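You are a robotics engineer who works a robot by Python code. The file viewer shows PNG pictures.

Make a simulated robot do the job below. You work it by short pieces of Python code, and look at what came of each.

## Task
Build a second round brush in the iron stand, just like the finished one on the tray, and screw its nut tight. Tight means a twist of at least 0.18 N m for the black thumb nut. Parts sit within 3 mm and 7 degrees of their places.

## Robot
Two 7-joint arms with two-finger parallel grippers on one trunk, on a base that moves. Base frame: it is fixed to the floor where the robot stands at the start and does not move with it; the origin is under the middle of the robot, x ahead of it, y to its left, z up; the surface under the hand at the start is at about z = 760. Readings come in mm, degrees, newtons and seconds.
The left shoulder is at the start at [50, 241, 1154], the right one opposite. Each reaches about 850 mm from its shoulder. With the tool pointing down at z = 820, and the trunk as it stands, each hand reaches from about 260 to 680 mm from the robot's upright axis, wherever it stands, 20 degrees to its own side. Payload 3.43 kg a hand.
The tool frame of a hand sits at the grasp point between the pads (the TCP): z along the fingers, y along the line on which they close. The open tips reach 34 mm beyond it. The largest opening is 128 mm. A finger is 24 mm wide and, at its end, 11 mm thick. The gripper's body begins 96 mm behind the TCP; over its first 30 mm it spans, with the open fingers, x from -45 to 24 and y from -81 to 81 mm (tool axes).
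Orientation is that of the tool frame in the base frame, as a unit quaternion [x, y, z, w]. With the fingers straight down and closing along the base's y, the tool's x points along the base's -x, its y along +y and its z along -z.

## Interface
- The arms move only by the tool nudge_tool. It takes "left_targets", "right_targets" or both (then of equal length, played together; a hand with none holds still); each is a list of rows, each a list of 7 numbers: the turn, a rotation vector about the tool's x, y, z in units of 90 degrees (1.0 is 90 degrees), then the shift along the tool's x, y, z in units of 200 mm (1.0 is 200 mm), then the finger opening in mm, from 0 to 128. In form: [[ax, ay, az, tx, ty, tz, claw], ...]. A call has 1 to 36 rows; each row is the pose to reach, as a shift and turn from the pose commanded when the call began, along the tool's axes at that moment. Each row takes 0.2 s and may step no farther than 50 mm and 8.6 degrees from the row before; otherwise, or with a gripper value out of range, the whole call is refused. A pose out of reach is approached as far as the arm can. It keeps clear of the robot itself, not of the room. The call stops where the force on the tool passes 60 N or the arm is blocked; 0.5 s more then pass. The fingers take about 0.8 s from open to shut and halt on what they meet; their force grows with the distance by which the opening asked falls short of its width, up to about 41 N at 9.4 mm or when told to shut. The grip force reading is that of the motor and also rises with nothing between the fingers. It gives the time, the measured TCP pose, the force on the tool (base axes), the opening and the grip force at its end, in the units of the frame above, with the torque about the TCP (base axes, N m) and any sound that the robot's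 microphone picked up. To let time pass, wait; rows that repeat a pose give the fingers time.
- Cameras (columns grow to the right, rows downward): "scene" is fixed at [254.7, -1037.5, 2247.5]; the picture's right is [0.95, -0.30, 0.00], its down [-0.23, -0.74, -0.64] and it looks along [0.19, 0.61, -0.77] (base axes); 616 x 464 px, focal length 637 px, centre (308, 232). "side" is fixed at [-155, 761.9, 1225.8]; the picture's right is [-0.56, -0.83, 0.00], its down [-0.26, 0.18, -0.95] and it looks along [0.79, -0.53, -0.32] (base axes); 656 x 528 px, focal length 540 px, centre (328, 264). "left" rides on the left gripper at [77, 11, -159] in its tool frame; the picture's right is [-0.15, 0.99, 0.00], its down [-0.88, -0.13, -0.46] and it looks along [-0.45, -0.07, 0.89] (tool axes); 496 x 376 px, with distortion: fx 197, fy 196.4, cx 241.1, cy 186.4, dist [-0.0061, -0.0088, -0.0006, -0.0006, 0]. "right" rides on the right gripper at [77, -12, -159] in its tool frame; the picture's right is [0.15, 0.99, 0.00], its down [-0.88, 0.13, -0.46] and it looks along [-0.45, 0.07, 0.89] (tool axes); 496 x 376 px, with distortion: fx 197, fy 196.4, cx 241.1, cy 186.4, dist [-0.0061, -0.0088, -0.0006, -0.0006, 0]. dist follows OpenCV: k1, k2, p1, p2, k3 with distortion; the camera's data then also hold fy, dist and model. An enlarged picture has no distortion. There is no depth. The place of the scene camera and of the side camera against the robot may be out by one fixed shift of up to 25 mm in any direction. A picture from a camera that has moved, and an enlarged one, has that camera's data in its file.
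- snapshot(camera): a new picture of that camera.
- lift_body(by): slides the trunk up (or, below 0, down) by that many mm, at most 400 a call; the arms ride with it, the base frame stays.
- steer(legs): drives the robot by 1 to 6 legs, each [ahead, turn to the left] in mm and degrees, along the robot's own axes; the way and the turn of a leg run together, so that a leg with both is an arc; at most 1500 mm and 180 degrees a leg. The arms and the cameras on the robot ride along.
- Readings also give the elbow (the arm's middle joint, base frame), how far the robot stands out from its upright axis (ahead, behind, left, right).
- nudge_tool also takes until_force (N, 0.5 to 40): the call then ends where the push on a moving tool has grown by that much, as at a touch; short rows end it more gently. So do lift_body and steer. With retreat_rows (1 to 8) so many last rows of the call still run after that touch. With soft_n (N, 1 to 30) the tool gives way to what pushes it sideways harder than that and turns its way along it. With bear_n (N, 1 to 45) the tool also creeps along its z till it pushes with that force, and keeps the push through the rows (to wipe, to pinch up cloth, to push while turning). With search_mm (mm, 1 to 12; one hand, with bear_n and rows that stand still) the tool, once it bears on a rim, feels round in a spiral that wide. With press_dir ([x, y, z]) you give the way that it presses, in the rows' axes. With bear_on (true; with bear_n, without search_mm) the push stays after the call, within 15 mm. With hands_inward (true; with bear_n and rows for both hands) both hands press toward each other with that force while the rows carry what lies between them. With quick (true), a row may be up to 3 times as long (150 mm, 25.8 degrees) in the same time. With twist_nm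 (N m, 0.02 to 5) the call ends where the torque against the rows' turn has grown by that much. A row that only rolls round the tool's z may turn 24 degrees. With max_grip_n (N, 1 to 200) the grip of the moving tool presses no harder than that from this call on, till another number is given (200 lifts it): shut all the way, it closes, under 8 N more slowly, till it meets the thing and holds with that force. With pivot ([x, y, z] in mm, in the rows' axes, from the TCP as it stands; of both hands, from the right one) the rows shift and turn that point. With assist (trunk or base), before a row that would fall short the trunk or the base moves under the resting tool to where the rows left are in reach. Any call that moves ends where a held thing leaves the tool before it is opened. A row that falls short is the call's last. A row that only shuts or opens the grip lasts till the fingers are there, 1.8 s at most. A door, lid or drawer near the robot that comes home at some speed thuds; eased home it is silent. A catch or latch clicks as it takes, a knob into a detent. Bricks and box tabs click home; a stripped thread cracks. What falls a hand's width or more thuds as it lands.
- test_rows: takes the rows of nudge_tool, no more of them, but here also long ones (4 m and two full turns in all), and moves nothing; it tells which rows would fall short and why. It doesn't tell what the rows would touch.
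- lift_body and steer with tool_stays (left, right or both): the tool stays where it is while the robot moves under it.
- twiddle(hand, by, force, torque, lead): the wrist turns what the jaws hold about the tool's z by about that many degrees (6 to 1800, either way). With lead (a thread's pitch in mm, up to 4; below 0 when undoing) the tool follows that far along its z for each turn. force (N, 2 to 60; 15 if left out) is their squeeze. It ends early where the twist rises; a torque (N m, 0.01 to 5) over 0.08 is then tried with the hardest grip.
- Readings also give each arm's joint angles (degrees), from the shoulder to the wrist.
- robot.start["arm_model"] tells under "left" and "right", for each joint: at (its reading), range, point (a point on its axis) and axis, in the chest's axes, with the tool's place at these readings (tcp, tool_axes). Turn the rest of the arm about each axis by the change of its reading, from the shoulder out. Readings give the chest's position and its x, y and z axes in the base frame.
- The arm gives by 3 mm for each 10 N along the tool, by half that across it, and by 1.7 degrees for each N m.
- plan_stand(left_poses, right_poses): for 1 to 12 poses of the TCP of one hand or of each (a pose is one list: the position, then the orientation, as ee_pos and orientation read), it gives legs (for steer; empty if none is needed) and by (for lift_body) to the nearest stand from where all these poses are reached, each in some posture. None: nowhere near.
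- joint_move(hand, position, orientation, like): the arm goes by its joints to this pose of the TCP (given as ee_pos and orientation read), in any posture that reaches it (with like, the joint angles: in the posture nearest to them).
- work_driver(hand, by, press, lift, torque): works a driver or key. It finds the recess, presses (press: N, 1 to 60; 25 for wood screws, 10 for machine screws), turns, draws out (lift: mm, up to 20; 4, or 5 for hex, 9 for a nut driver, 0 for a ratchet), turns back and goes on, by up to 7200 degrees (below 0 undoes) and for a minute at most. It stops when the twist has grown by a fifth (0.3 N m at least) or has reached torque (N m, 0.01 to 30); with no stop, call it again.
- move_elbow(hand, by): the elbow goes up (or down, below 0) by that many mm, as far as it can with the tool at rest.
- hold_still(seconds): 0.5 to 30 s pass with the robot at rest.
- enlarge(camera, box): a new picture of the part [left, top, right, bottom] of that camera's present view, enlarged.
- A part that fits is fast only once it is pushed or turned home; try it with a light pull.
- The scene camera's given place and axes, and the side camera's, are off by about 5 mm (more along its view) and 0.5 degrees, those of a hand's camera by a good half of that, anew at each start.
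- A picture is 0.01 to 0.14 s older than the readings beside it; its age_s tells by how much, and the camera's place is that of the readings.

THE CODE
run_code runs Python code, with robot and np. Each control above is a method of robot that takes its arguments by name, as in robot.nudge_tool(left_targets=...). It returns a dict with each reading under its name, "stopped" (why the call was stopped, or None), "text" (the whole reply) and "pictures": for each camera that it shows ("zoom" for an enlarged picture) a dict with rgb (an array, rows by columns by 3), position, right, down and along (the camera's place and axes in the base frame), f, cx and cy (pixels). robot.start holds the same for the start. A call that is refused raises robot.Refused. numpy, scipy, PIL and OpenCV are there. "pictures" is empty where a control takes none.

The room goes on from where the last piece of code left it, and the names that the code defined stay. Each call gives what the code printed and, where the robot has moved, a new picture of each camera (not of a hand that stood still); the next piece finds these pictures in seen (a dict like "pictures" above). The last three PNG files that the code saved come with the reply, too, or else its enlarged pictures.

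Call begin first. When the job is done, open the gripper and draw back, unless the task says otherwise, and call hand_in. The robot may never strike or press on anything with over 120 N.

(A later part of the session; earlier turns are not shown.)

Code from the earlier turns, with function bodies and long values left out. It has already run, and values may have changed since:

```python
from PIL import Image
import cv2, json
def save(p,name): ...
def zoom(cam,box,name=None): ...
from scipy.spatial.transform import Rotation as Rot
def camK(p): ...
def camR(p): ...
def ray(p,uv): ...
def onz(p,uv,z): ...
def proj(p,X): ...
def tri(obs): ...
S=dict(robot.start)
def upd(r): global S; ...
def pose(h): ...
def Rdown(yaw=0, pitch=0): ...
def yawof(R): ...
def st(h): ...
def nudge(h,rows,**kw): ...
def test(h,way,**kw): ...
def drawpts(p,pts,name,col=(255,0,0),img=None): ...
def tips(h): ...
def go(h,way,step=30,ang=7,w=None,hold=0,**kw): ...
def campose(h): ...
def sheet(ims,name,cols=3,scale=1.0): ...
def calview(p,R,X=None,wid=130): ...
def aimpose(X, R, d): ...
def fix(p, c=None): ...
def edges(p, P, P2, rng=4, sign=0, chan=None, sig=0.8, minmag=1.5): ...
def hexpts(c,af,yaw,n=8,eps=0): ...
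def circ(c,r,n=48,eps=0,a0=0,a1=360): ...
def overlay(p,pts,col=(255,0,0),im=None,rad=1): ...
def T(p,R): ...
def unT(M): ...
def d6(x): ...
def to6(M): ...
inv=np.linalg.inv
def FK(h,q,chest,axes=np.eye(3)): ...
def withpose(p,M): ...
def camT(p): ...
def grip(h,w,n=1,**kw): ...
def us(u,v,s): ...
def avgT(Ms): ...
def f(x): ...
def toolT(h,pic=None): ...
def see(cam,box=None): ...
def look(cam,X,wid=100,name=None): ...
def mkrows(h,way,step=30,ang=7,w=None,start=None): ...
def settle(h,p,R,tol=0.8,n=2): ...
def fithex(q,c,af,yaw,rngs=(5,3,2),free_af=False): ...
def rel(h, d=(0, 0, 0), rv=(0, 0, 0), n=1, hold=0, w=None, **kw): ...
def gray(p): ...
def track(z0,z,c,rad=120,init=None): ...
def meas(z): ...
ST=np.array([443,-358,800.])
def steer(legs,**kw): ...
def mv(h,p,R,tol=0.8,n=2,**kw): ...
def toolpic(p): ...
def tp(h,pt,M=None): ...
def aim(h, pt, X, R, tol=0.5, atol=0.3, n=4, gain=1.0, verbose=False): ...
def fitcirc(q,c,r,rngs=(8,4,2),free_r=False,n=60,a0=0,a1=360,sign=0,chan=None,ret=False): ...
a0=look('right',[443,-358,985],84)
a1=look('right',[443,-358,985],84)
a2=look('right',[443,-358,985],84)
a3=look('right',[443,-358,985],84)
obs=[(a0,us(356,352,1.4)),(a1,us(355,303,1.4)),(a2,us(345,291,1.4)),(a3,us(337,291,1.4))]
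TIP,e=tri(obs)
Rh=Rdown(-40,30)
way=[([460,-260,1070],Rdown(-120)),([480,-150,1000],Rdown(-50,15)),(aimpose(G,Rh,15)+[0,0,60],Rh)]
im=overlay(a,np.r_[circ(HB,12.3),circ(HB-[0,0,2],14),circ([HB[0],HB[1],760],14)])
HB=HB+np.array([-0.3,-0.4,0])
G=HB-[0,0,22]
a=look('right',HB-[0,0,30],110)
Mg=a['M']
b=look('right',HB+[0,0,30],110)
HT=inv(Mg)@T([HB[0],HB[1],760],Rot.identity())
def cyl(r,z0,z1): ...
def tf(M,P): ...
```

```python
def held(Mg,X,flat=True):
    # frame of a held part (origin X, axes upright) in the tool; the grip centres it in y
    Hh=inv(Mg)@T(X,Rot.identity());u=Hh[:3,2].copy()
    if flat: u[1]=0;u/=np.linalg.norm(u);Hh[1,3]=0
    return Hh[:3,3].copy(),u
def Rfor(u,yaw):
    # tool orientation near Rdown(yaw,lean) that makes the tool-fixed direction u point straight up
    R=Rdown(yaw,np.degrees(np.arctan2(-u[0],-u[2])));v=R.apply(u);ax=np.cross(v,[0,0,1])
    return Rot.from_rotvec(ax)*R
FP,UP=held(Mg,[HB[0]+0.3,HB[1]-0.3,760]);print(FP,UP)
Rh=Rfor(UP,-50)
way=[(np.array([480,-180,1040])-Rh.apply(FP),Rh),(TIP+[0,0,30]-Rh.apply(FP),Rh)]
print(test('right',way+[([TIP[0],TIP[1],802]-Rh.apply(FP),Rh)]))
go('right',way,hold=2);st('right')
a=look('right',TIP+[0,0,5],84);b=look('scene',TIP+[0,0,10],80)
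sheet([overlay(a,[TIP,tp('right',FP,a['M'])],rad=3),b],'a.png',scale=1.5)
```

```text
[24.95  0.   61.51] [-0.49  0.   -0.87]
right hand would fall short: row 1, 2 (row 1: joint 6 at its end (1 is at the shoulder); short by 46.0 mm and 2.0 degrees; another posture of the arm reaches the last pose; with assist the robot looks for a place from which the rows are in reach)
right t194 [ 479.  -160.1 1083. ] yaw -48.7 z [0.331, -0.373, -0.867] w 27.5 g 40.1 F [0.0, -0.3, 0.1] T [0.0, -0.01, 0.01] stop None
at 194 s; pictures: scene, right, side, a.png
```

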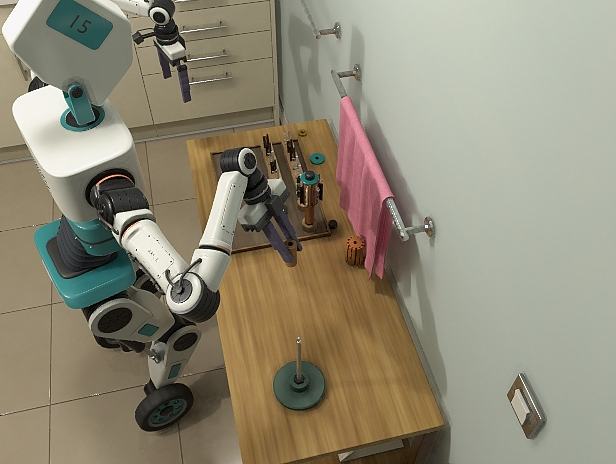

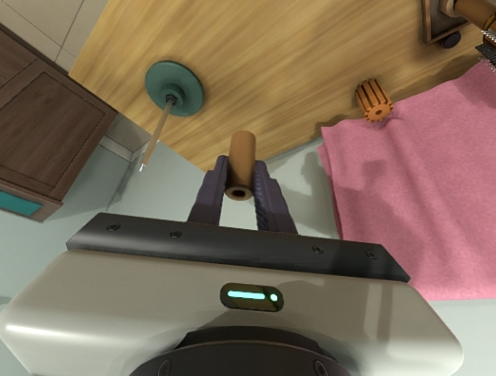

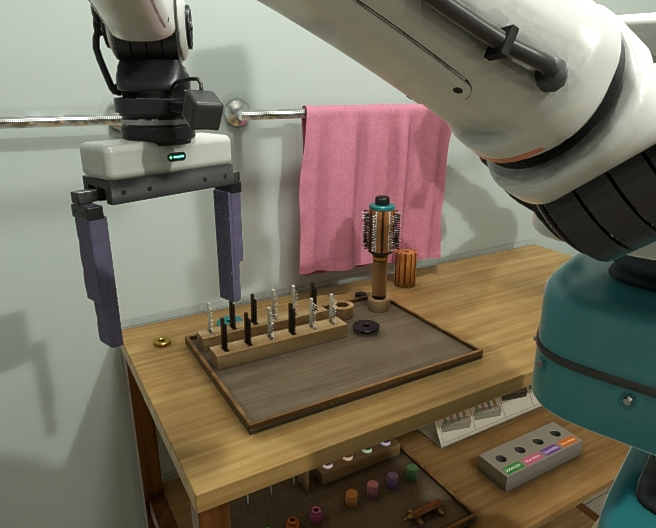

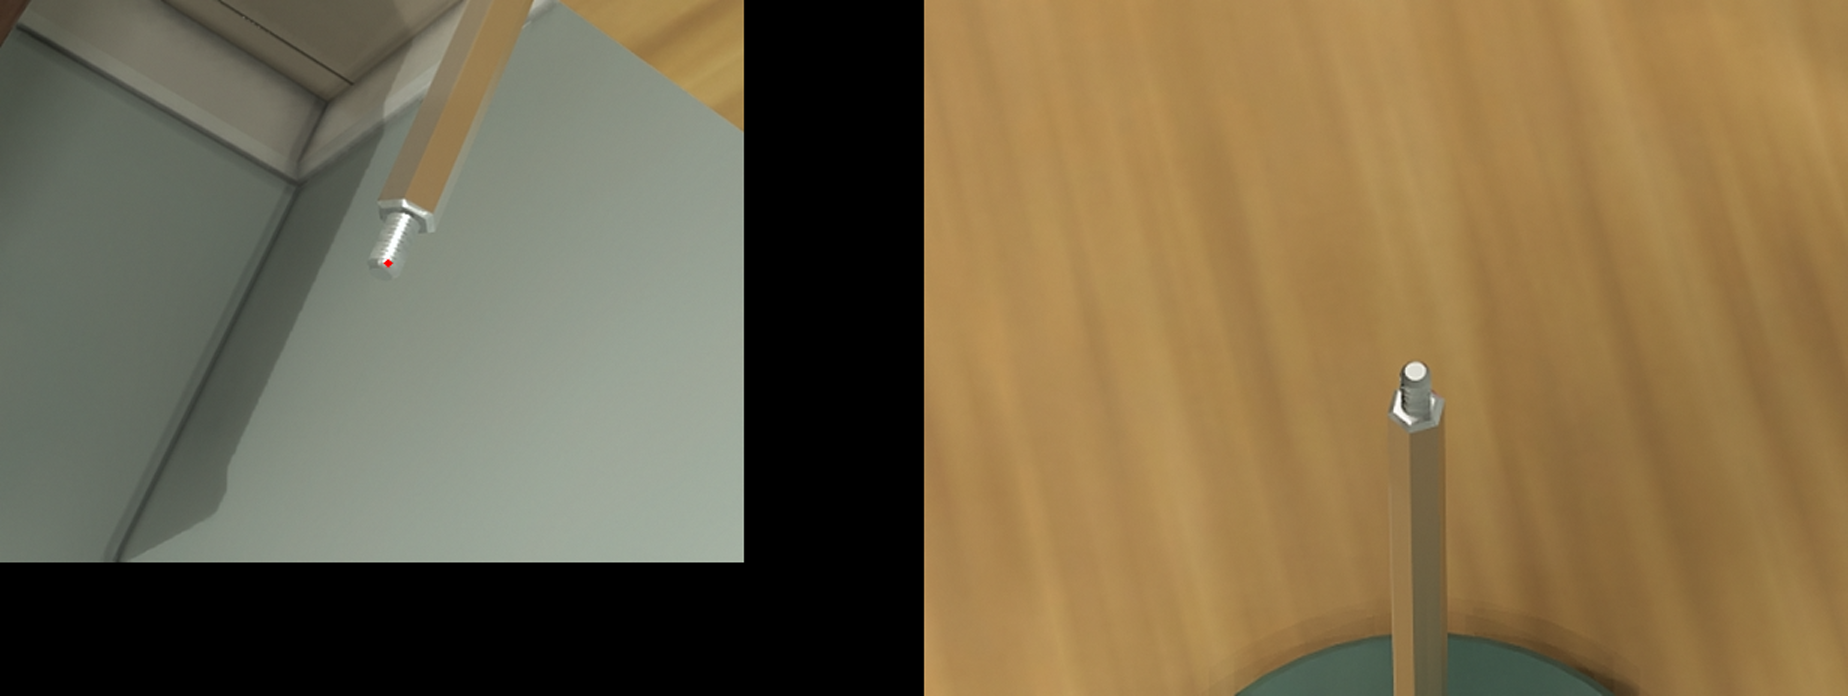

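```python
print(S['text'][-900:])
_go=go
def go(h,way,check=True,**kw):
    if not isinstance(way,list): way=[way]
    if check and max(np.linalg.norm(np.array(w[0])-pose(h)[0]) for w in way)+100*max((w[1]*pose(h)[1].inv()).magnitude() for w in way)>15:
        t=test(h,way)
        if 'every row is in reach' not in t: raise RuntimeError(t)
    return _go(h,way,**kw)
r=upd(robot.lift_body(by=60,tool_stays='right'));print(S['right_joint angles'],S['right_elbow'],S['trunk travel left (down, up)'])
r=upd(robot.move_elbow(hand='right',by=100));print(S['right_joint angles'],S['right_elbow']);st('right')
way=[(TIP+[0,0,30]-Rh.apply(FP),Rh)]
print(test('right',way+[([TIP[0],TIP[1],802]-Rh.apply(FP),Rh)]))
```

```text
h: 127.9
left_grip_force: 0.0
left_joint angles: [-38.0, 125.8, 40.4, 109.9, 115.0, -77.8, 40.4]
left_elbow: [71.4, 723.1, 1299.5]
right_ee_pos: [479.0, -160.1, 1083.0]
right_orientation: [0.399, 0.88, -0.105, 0.236]
right_force: [0.0, -0.3, 0.1]
right_ft_torque: [0.0, -0.01, 0.01]
right_width: 27.5
right_grip_force: 40.1
right_joint angles: [159.0, 87.7, -131.6, 129.7, -101.7, 115.9, -83.6]
right_elbow: [242.7, -306.3, 1176.8]
right hand out of reach, approached as far as the arm can: row 9 (row 9: joint 1, 6 at its end (1 is at the shoulder); short by 28.0 mm and 1.0 degrees)
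right joints allow a turn about the tool's z of: [250.0, -80.0]
trunk travel left (down, up): [-331.0, 70.0]
robot x, y, heading: [26.1, 203.8, 15.5]
stands out: [465.0, 280.0, 559.0, 614.0]
chest position: [26.9, 204.2, 1160.3]
chest axes: [[0.9631, 0.2693, -0.0003], [-0.2693, 0.9631, 0.0], [0.0003, 0.0001, 1.0]]
[162.3, 94.0, -144.8, 133.9, -111.4, 111.8, -82.2] [233.7, -311.3, 1203.7] [-391.0, 10.0]
[70.4, 92.9, -56.1, 134.0, -109.0, 106.4, -80.2] [229.2, -311.8, 1231.0]
right t199 [ 477.9 -161.1 1080.8] yaw -48.7 z [0.331, -0.371, -0.868] w 27.5 g 40.6 F [-0.8, -0.8, -0.2] T [0.03, -0.05, 0.02] stop None
every row is in reach
at 199 s; pictures: scene, left, side
```

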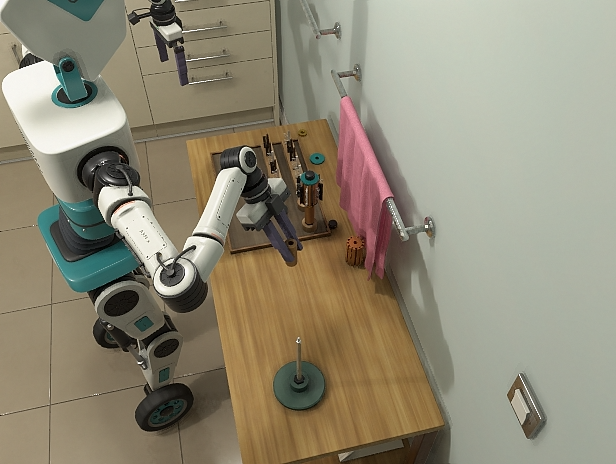

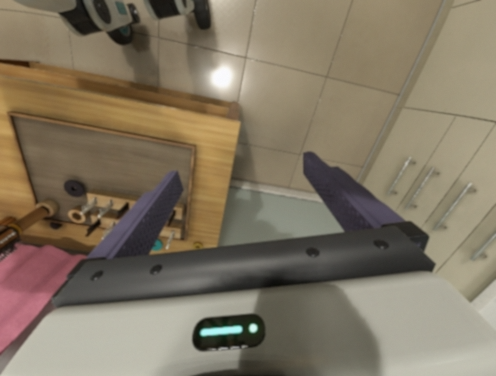

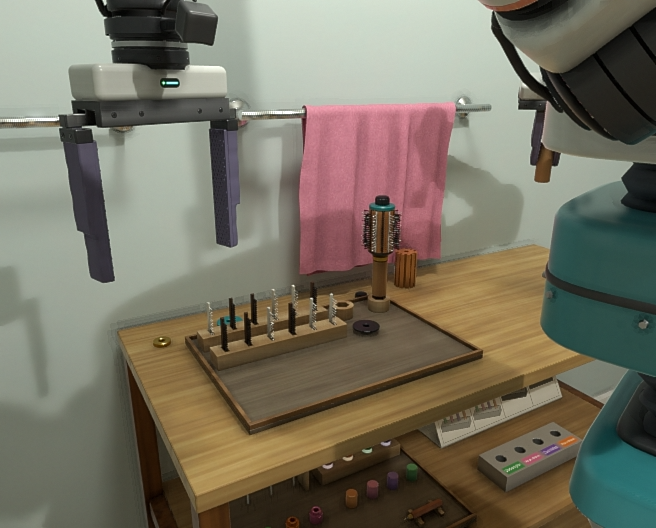

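```python
go('right',way,hold=2);st('right');print(S['right_joint angles'])
a=look('right',TIP+[0,0,5],84)
print(aim('right',FP,TIP+[0,0,6],Rh,tol=0.7,n=3))
a2=look('right',TIP+[0,0,5],84);b=look('scene',TIP+[0,0,10],80)
ax=np.array([[TIP[0],TIP[1],z] for z in np.arange(900,1001,10)])
sheet([overlay(a,[TIP,tp('right',FP,a['M'])],rad=3),overlay(a2,np.r_[ax,circ(tp('right',FP,a2['M']),14.3)]),b],'a.png',scale=1.0)
```

```text
right t201 [ 440.3 -351.2 1099.2] yaw -50.2 z [0.317, -0.381, -0.869] w 27.5 g 40.4 F [0.2, -0.1, 0.1] T [0.0, 0.0, 0.02] stop None
[75.1, 122.9, -66.1, 119.1, -104.2, 82.9, -115.3]
(array([ 1.22, -0.66,  1.5 ]), array([ 0.11,  0.09, -0.29]))
at 204 s; pictures: scene, right, side, a.png
```

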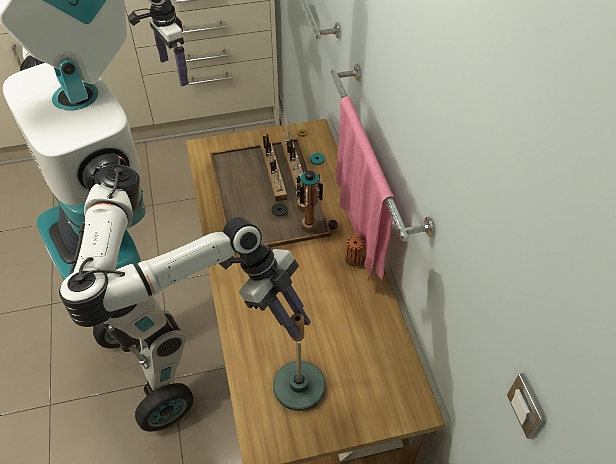

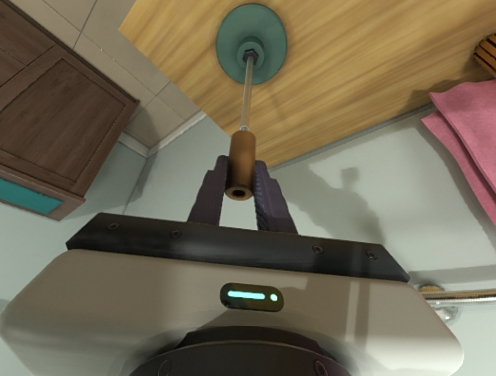

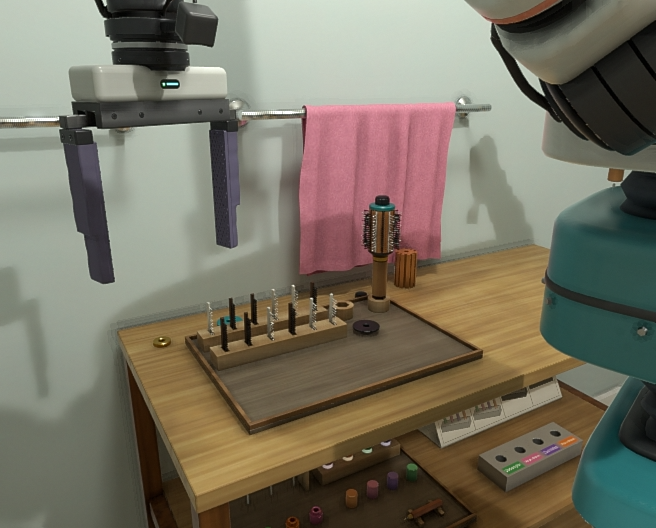

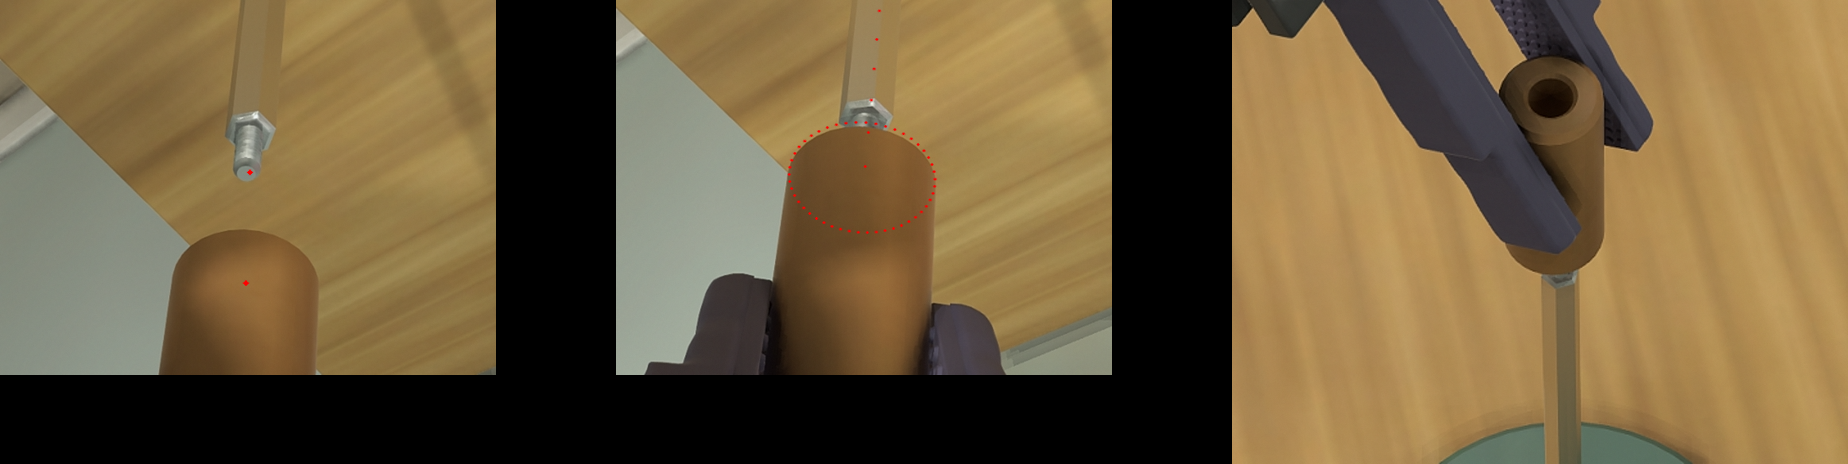

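```python
rel('right',(0,0,-40),n=16,until_force=4);st('right');print(tp('right',FP))
if not S['stopped']:
    rel('right',(0,0,-150),n=30,until_force=5);st('right');print(tp('right',FP))
if not S['stopped']:
    rel('right',(0,0,-22),n=11,until_force=5);st('right');print(tp('right',FP))
a=look('right',ST+[0,0,30],100);b=look('scene',ST+[0,0,60],100)
sheet([a,b],'a.png',scale=1.3)
```

```text
right t208 [ 434.6 -350.7 1031.5] yaw -49.7 z [0.32, -0.376, -0.869] w 27.5 g 39.9 F [-0.6, -0.6, -0.1] T [0.02, -0.04, 0.01] stop None
[ 439.98 -357.36  965.56]
right t214 [ 437.5 -351.7  880.2] yaw -49.7 z [0.321, -0.379, -0.868] w 27.5 g 40.7 F [2.6, -0.9, 1.5] T [-0.08, -0.22, 0.01] stop None
[ 443.07 -358.52  814.03]
right t216 [ 436.5 -351.6  870.7] yaw -49.6 z [0.325, -0.382, -0.865] w 27.5 g 40.3 F [1.9, -0.9, 0.9] T [-0.09, -0.16, 0.03] stop stopped in row 8 (right hand): the force on the tool changed by as much as was asked; the commanded pose now lies on the row's line, as far along as the tool got
[ 443.25 -358.57  804.94]
at 216 s; pictures: scene, right, side, a.png
```

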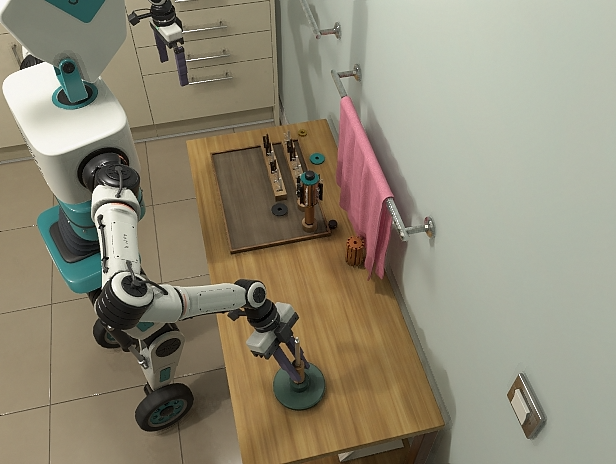

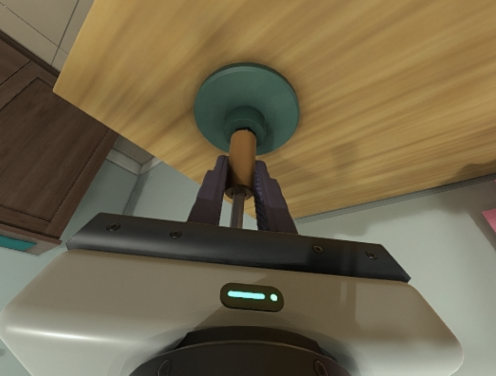

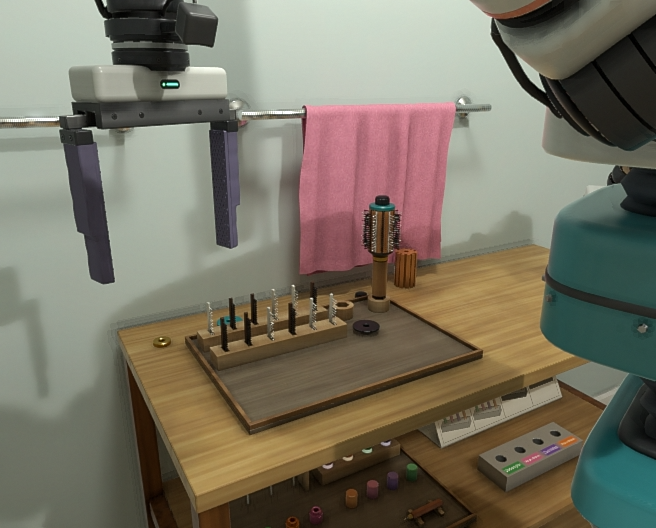

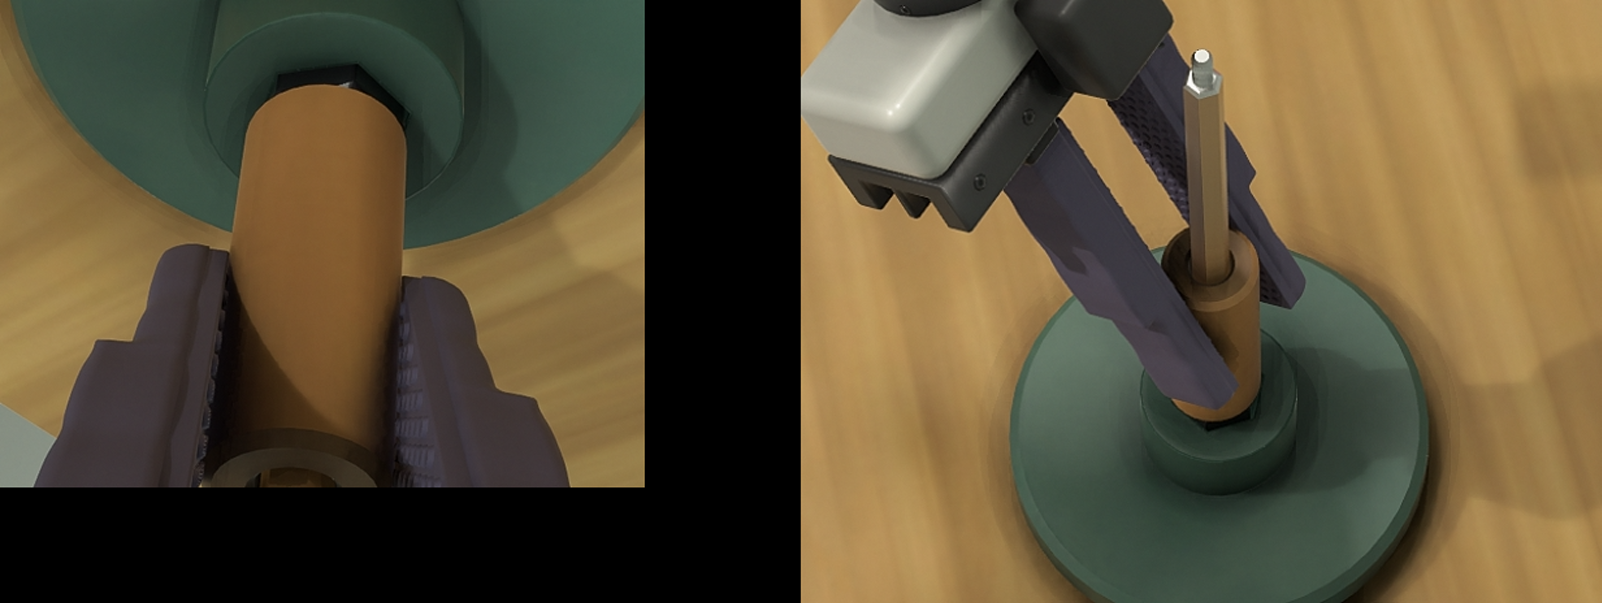

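```python
grip('right',34,1);grip('right',60,1)
p,R=pose('right')
go('right',[(p-R.apply([0,0,120]),R)],step=20,until_force=6);st('right')
a=look('right',ST+[0,0,50],110)
p,R=pose('right')
go('right',[(p+[20,70,60],R),([470,-110,1070],Rdown(-30,5))],hold=1);st('right');print(S['right_joint angles'],S['right_elbow'])
steer([[0,65]]);st('right')
save(a,'a.png')
```

```text
right t223 [ 397.7 -309.   974.2] yaw -50.0 z [0.316, -0.376, -0.871] w 60.2 g 0.1 F [-0.2, -0.4, 0.6] T [-0.02, -0.07, -0.03] stop None
right t226 [ 469.8 -106.3 1070.8] yaw -29.8 z [0.078, -0.048, -0.996] w 60.2 g 0.0 F [0.3, 0.3, -0.1] T [-0.03, 0.03, 0.01] stop None
[76.8, 88.5, -60.3, 121.9, -86.7, 103.3, -101.4] [250.3, -304.9, 1229.9]
base [30.2, 206.1, 79.5] None [465.0, 280.0, 559.0, 613.0]
right t229 [ 500.8  464.5 1070.2] yaw 34.0 z [0.077, 0.049, -0.996] w 60.2 g 0.1 F [0.1, -0.4, -0.2] T [0.01, 0.01, -0.01] stop None
at 229 s; pictures: scene, right, left, side, a.png
```

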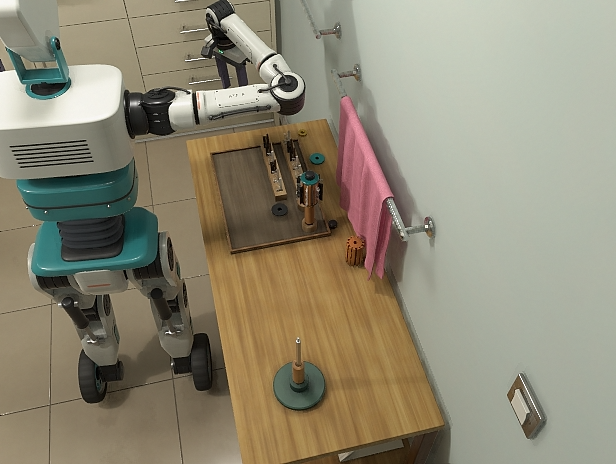

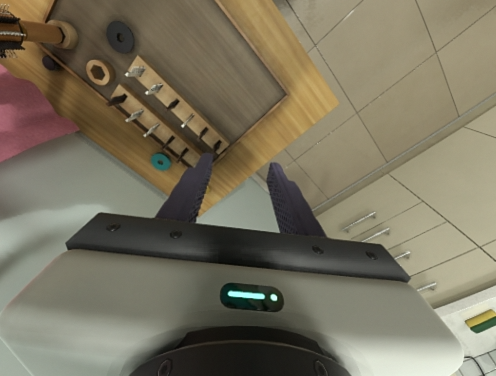

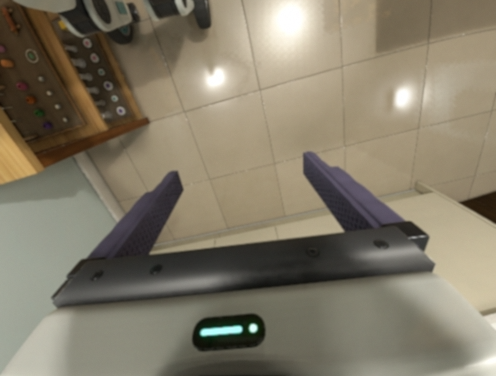

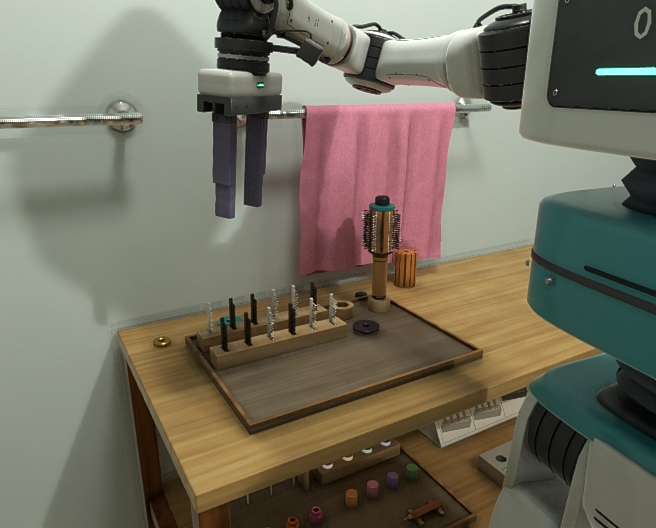

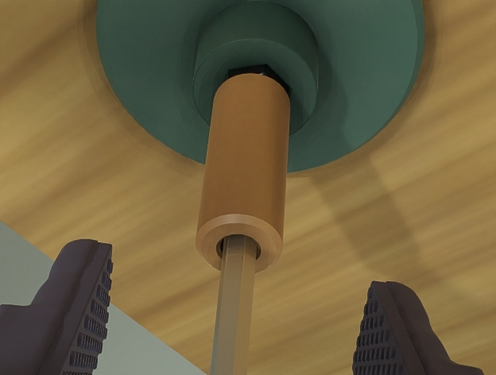

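```python
go('right',[([600,430,960],Rdown(0,10)),([620,430,915],Rdown(0,10))],w=128,hold=2);st('right');print(S['right_joint angles'],S['right_elbow'])
sA=[look('right',X,90) for X in([595,440,825],[660,440,825],[739,392,766],[729,526,766])];fA=see('right')
go('right',[([610,310,915],Rdown(0,10))],hold=2);st('right');print(S['right_joint angles'],S['right_elbow'])
sB=[look('right',X,90) for X in([580,300,825],[648,300,825],[739,392,766],[729,526,766])];fB=see('right')
sheet(sA,'a.png',cols=2,scale=1.4);sheet(sB,'b.png',cols=2,scale=1.4)
```

```text
right t231 [618.7 429.4 914.9] yaw 0.1 z [0.173, -0.004, -0.985] w 127.4 g 0.0 F [-0.5, 0.1, -1.0] T [-0.01, -0.01, 0.0] stop None
[59.2, 96.6, -76.6, 109.4, -102.9, 73.6, -83.9] [576.3, 142.8, 1234.3]
right t232 [608.7 310.2 914.4] yaw 0.1 z [0.175, 0.004, -0.985] w 127.4 g 0.1 F [0.0, -0.1, -0.6] T [-0.02, 0.03, 0.03] stop None
[58.3, 118.4, -87.4, 124.2, -103.7, 60.3, -88.1] [529.8, 52.4, 1293.6]
at 232 s; pictures: scene, right, side, a.png, b.png
```

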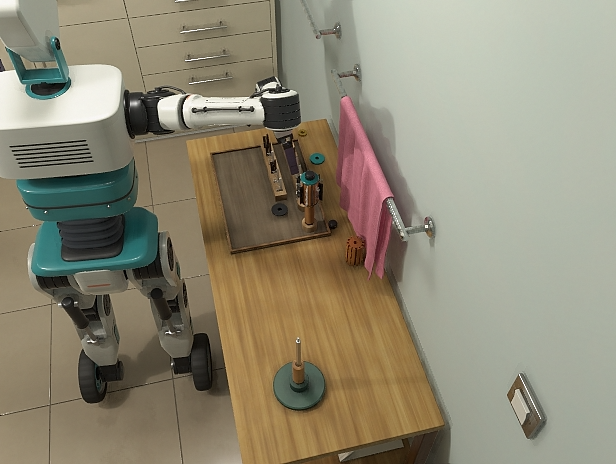

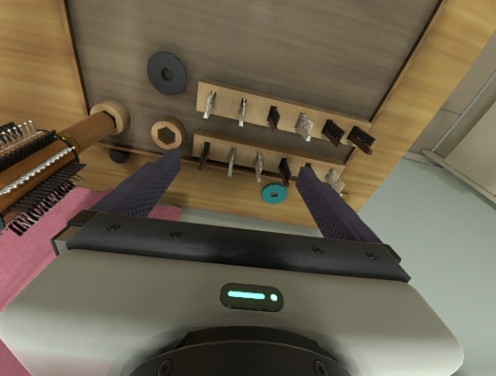

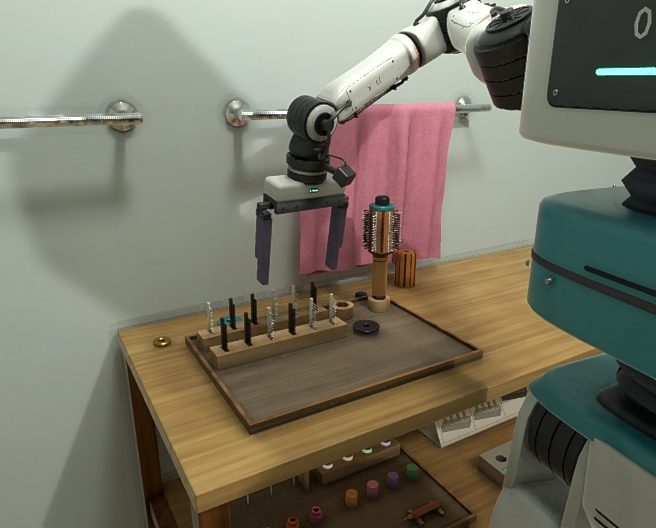

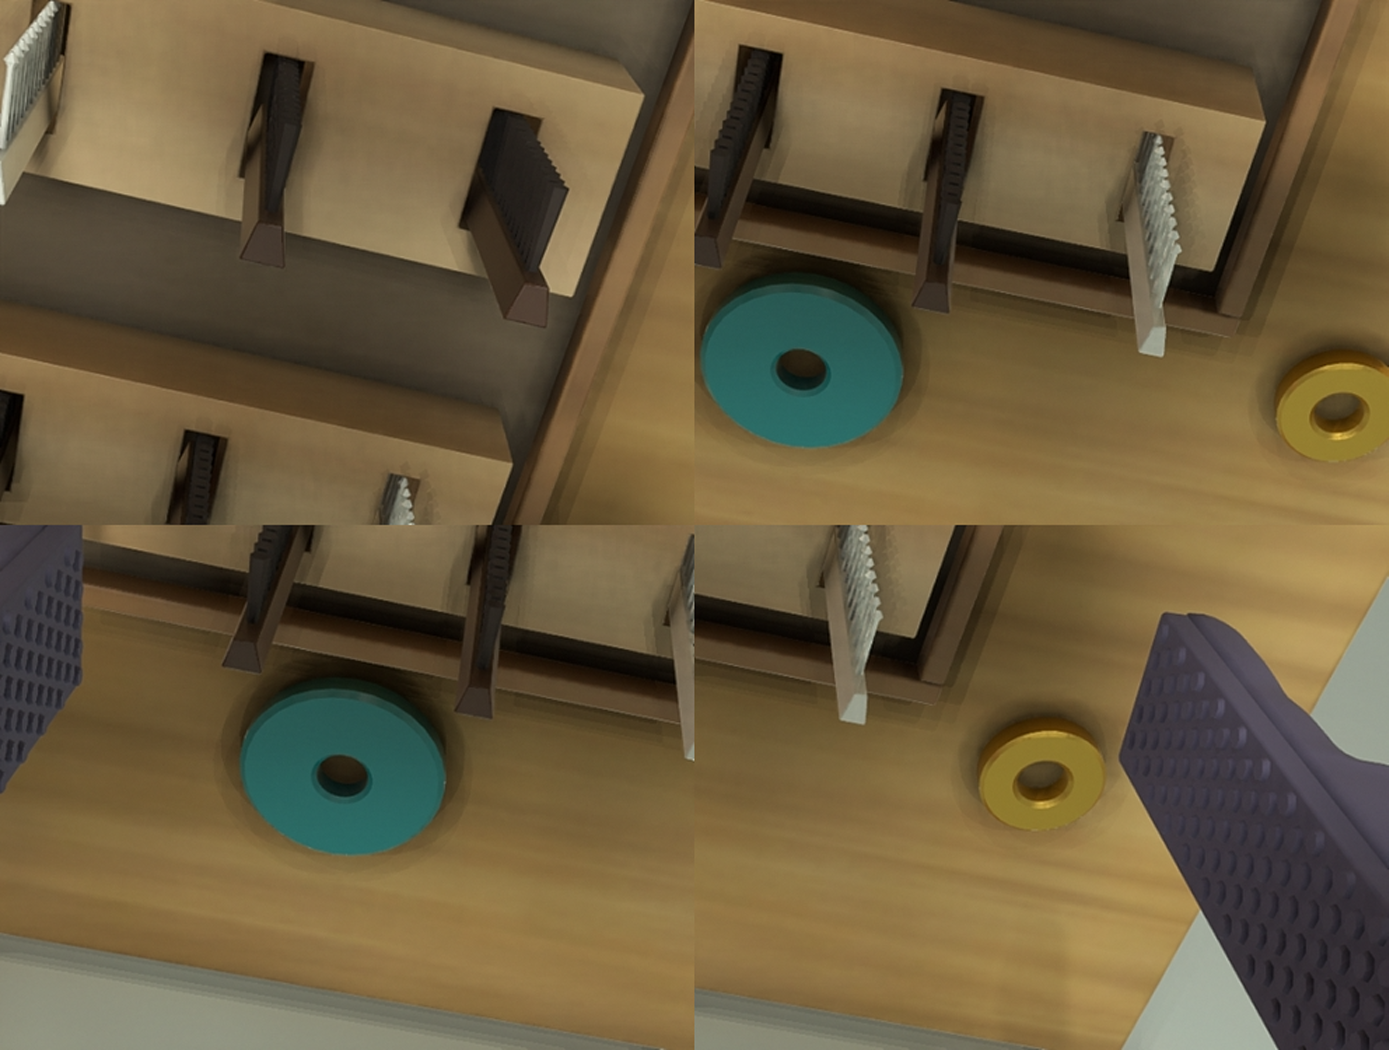

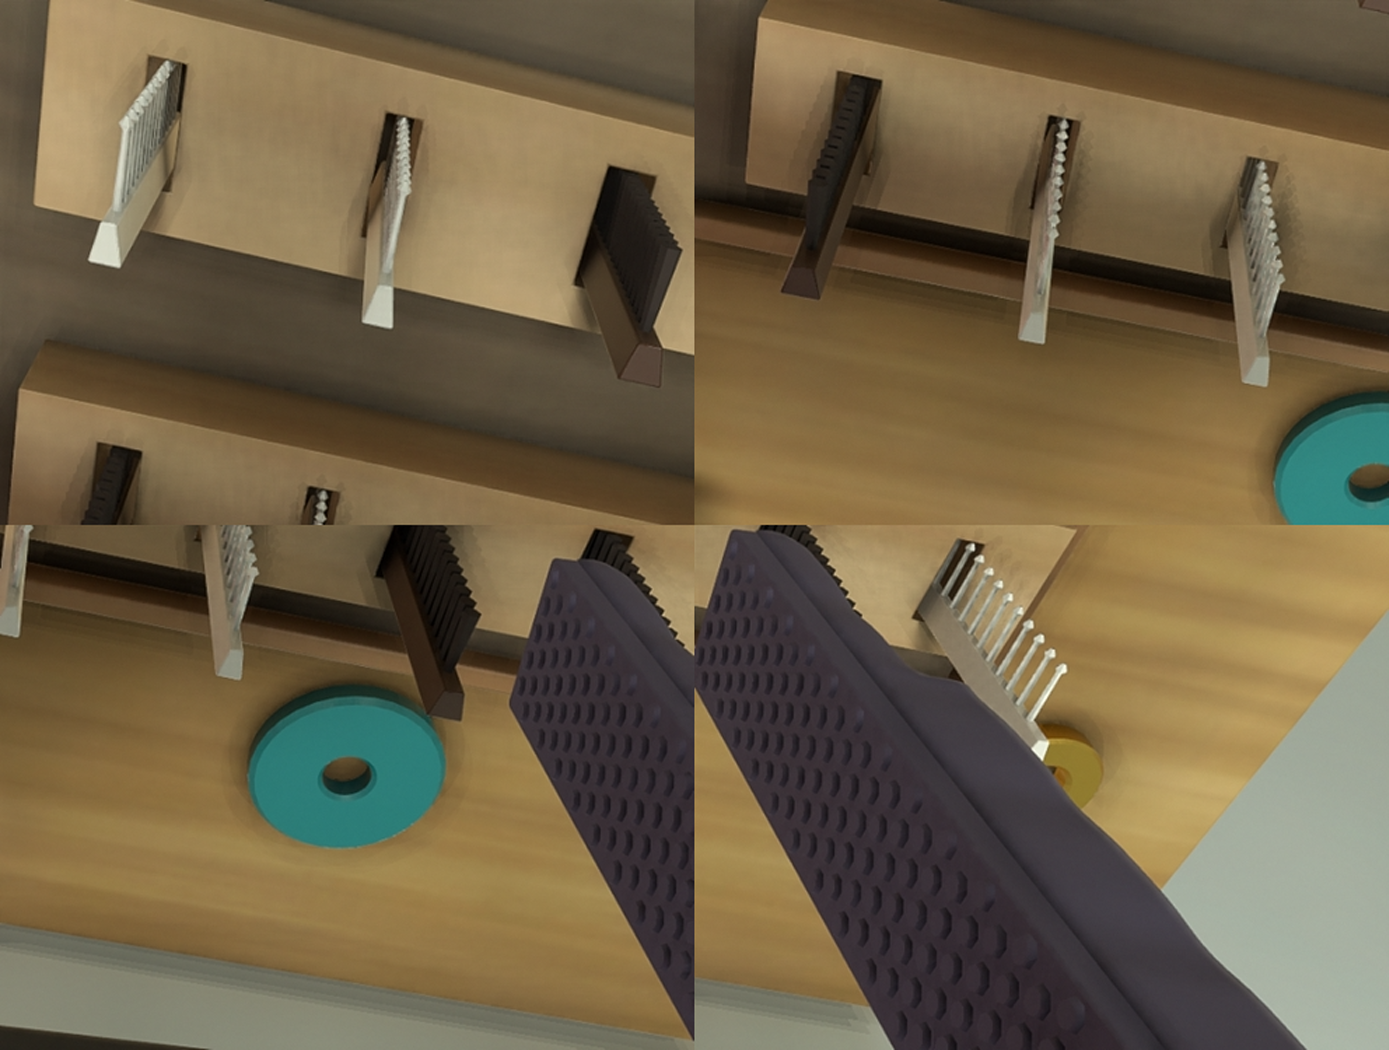

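```python
CAP,e=tri([(sA[2],us(342,251,1.4)),(sB[2],us(347,252,1.4))]);print(CAP,e)
RING=onz(sA[3],us(349,257,1.4),766);print(RING)
print('ring edges',[np.linalg.norm(onz(sA[3],us(u-694,v-526,1.4),765)-RING) for u,v in[(979,783),(1105,778)]])
print('cap edges',[np.linalg.norm(onz(sA[2],us(u,v-526,1.4),765)-CAP) for u,v in[(241,765),(446,785)]])
for n,p,c in [('B',sA[0],[(240,260),(285,266),(283,228),(258,224)]),('W',sB[0],[(362,322),(393,326),(393,288),(376,286)])]:
    X=np.array([onz(p,us(u,v,1.4),840) for u,v in c]);print(n,X.round(1).tolist())
print('strip top',tri([(sA[2],us(244,656-526,1.4)),(sB[2],us(449,705-526,1.4))]))
Rr_=Rdown(10,15)
def lowz(R): return min(R.apply([x,y,34])[2] for x in(-12,12) for y in(-25,25))
PR=np.array([5,0,30.])  # tool point that goes to the ring's middle
way=[([640,440,920],Rr_),(RING+[-25,0,75]-Rr_.apply(PR),Rr_)]
print(test('right',way+[(RING-[0,0,2]-Rr_.apply(PR),Rr_)]), (RING-[0,0,2]-Rr_.apply(PR))[2]+lowz(Rr_))
```

```text
[734.79 391.17 768.19] [0.15, 0.15]
[727.71 525.7  766.  ]
ring edges [np.float64(15.600523149624332), np.float64(15.320231420128373)]
cap edges [np.float64(25.32272103833733), np.float64(25.41460186358503)]
B [[591.6, 422.1, 840.0], [591.5, 429.0, 840.0], [585.9, 427.8, 840.0], [585.9, 424.0, 840.0]]
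W [[583.7, 303.9, 840.0], [583.6, 308.6, 840.0], [577.9, 307.7, 840.0], [578.0, 305.2, 840.0]]
strip top (array([653.19, 380.54, 847.21]), [0.13, 0.13])
every row is in reach 758.3245633791261
at 232 s; pictures: scene, side
```

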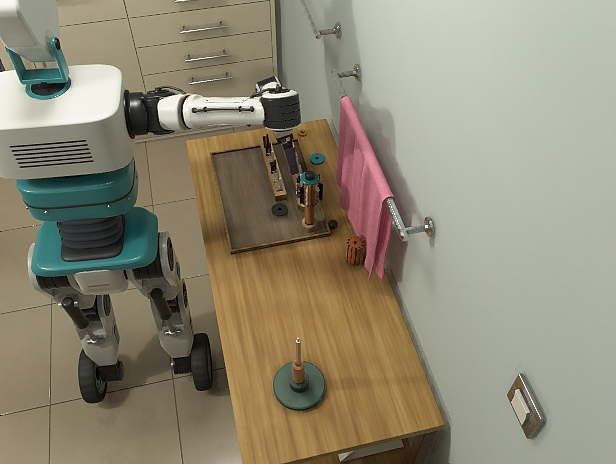

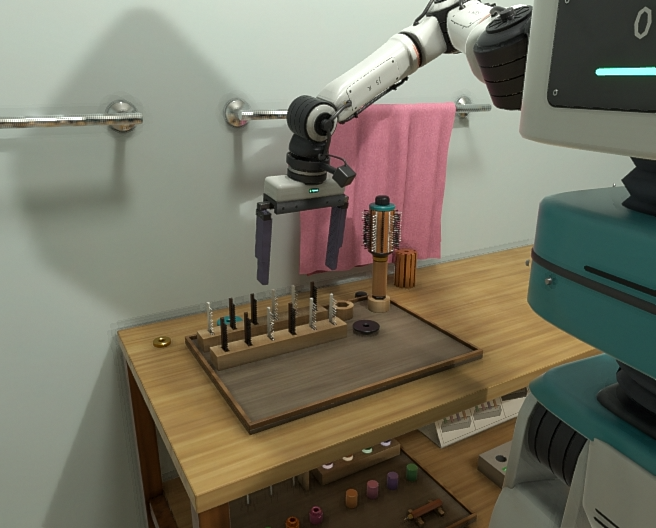

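```python
way=[([640,440,920],Rr_),([670,515,900],Rr_),(RING+[-8,0,35]-Rr_.apply(PR),Rr_)]
go('right',way,w=50,hold=2,step=20);st('right');print(S['right_joint angles'],S['right_elbow'])
a=look('right',RING,84);b=look('side',RING+[0,0,30],120)
c,r_,e,n=fitcirc(a,RING+[0,0,1],7.4,rngs=(5,3,2),free_r=True);print(c,r_,e,n)
sheet([overlay(a,np.r_[circ(c,r_),circ(c-[0,0,1],15)]),b],'a.png',scale=1.4)
```

```text
right t236 [719.7 525.4 831. ] yaw 9.6 z [0.255, 0.045, -0.966] w 50.3 g 0.1 F [0.7, 0.2, -0.4] T [0.0, 0.01, -0.02] stop None
[58.6, 73.7, -80.0, 71.4, -107.3, 62.9, -106.2] [575.3, 245.4, 1172.8]
[727.6  526.34 767.  ] 7.504239038703723 0.06842368826963259 59
at 236 s; pictures: scene, right, side, a.png
```

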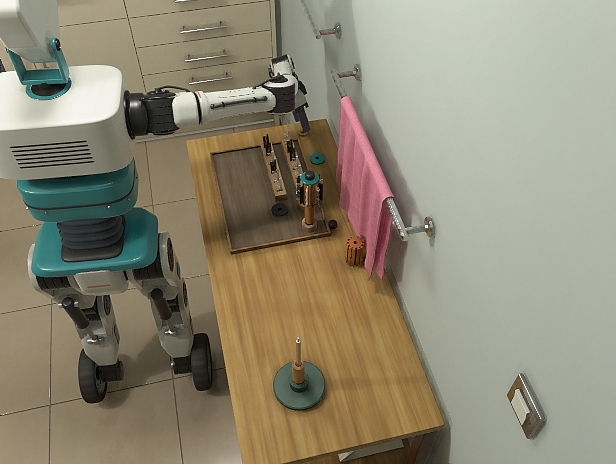

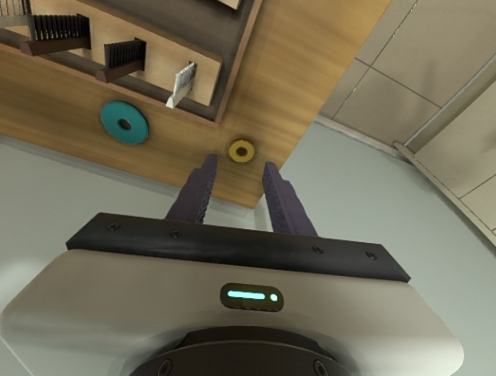

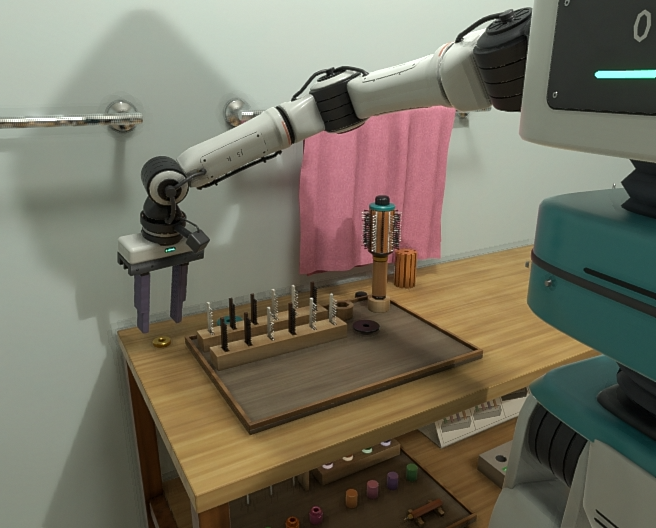

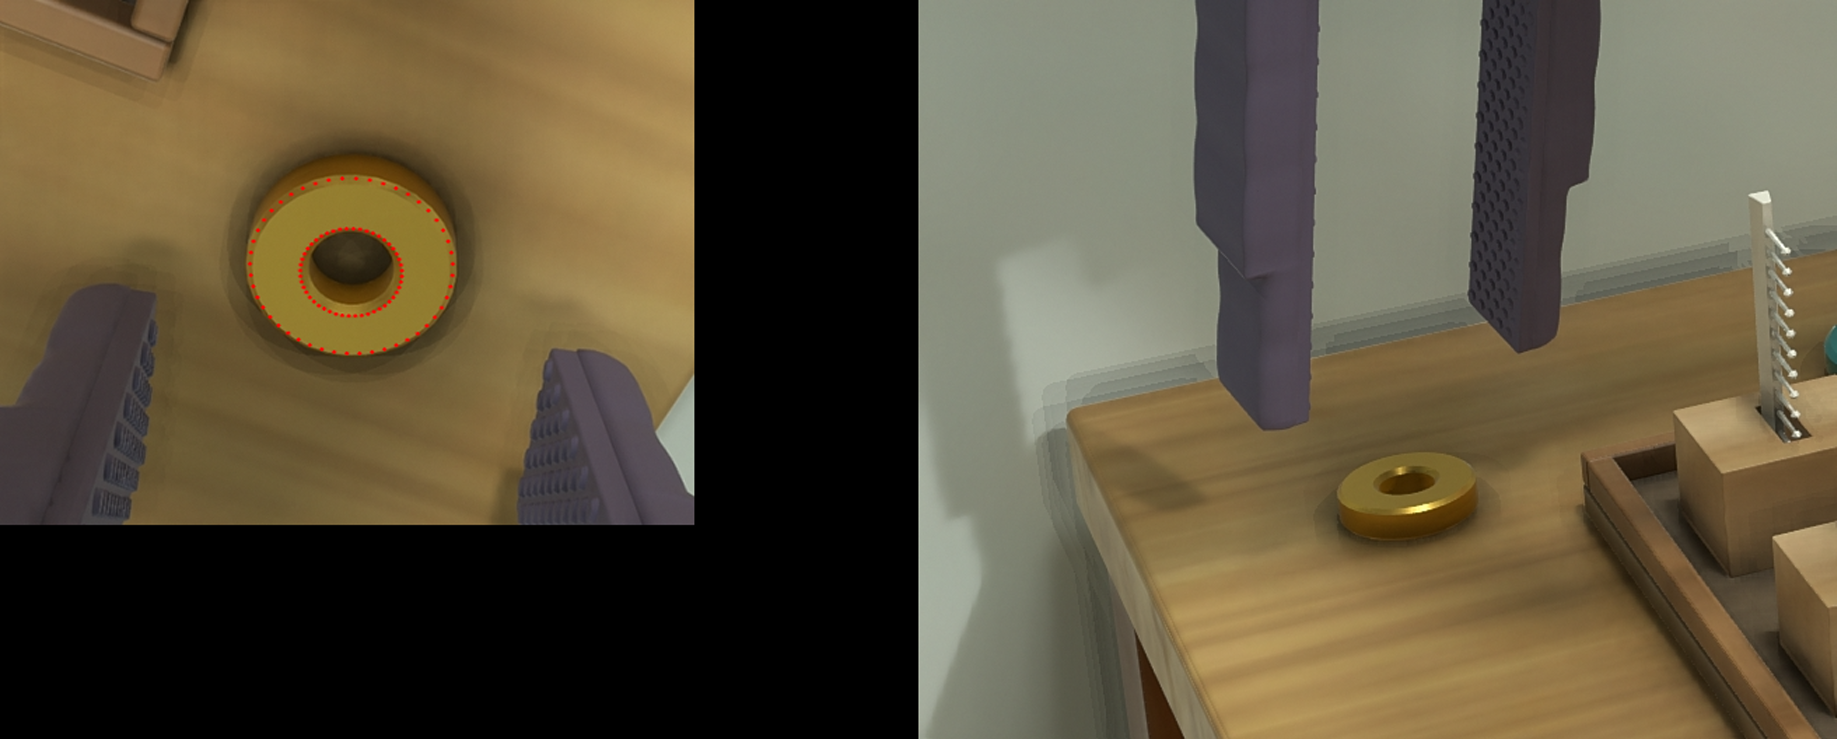

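```python
RING=np.array([727.6,526.3,767.]);Rr_=Rdown(10,8);PR=np.array([3,0,30.])
print(aim('right',PR,RING+[0,0,9],Rr_,tol=0.8,n=3))
rel('right',(0,0,-16),n=16,until_force=2.5);st('right');print('lowest tip z',toolT('right')[2,3]+lowz(pose('right')[1]),tp('right',PR))
rel('right',(0,0,1.0),hold=2);st('right');print('lowest tip z',toolT('right')[2,3]+lowz(pose('right')[1]),tp('right',PR))
grip('right',0,1,max_grip_n=12);grip('right',0,1,max_grip_n=25);st('right')
a=look('right',RING,84);Mg=a['M'];b=look('side',RING+[0,0,20],110)
rel('right',(-5,0,30),n=4,hold=2);st('right')
a2=look('right',RING+[-5,0,30],84);b2=look('side',RING+[0,0,30],110)
sheet([a,b,a2,b2],'a.png',cols=2,scale=1.1)
```

```text
(array([ 0.4 ,  0.07, -1.54]), array([0.09, 0.11, 0.03]))
right t242 [727.  526.  794.9] yaw 10.1 z [0.138, 0.024, -0.99] w 50.3 g 0.1 F [-0.5, 0.6, 1.3] T [0.03, 0.03, 0.01] stop stopped in row 15 (right hand): the force on the tool changed by as much as was asked; the commanded pose now lies on the row's line, as far along as the tool got
lowest tip z 759.851879216173 [728.4  525.88 765.08]
right t242 [728.7 527.7 796.6] yaw 10.1 z [0.138, 0.024, -0.99] w 50.3 g 0.1 F [-0.1, -0.3, -0.8] T [-0.06, 0.0, -0.02] stop None
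lowest tip z 761.2512654925266 [729.27 527.2  766.48]
right t245 [728.9 527.7 796.7] yaw 10.0 z [0.134, 0.026, -0.991] w 30.1 g 23.4 F [0.1, -0.5, 0.7] T [0.02, 0.01, 0.0] stop None
right t246 [722.6 527.  828.1] yaw 10.0 z [0.134, 0.026, -0.991] w 30.0 g 23.2 F [-0.3, 0.5, 0.1] T [0.01, 0.0, -0.02] stop None
at 246 s; pictures: scene, right, side, a.png
```

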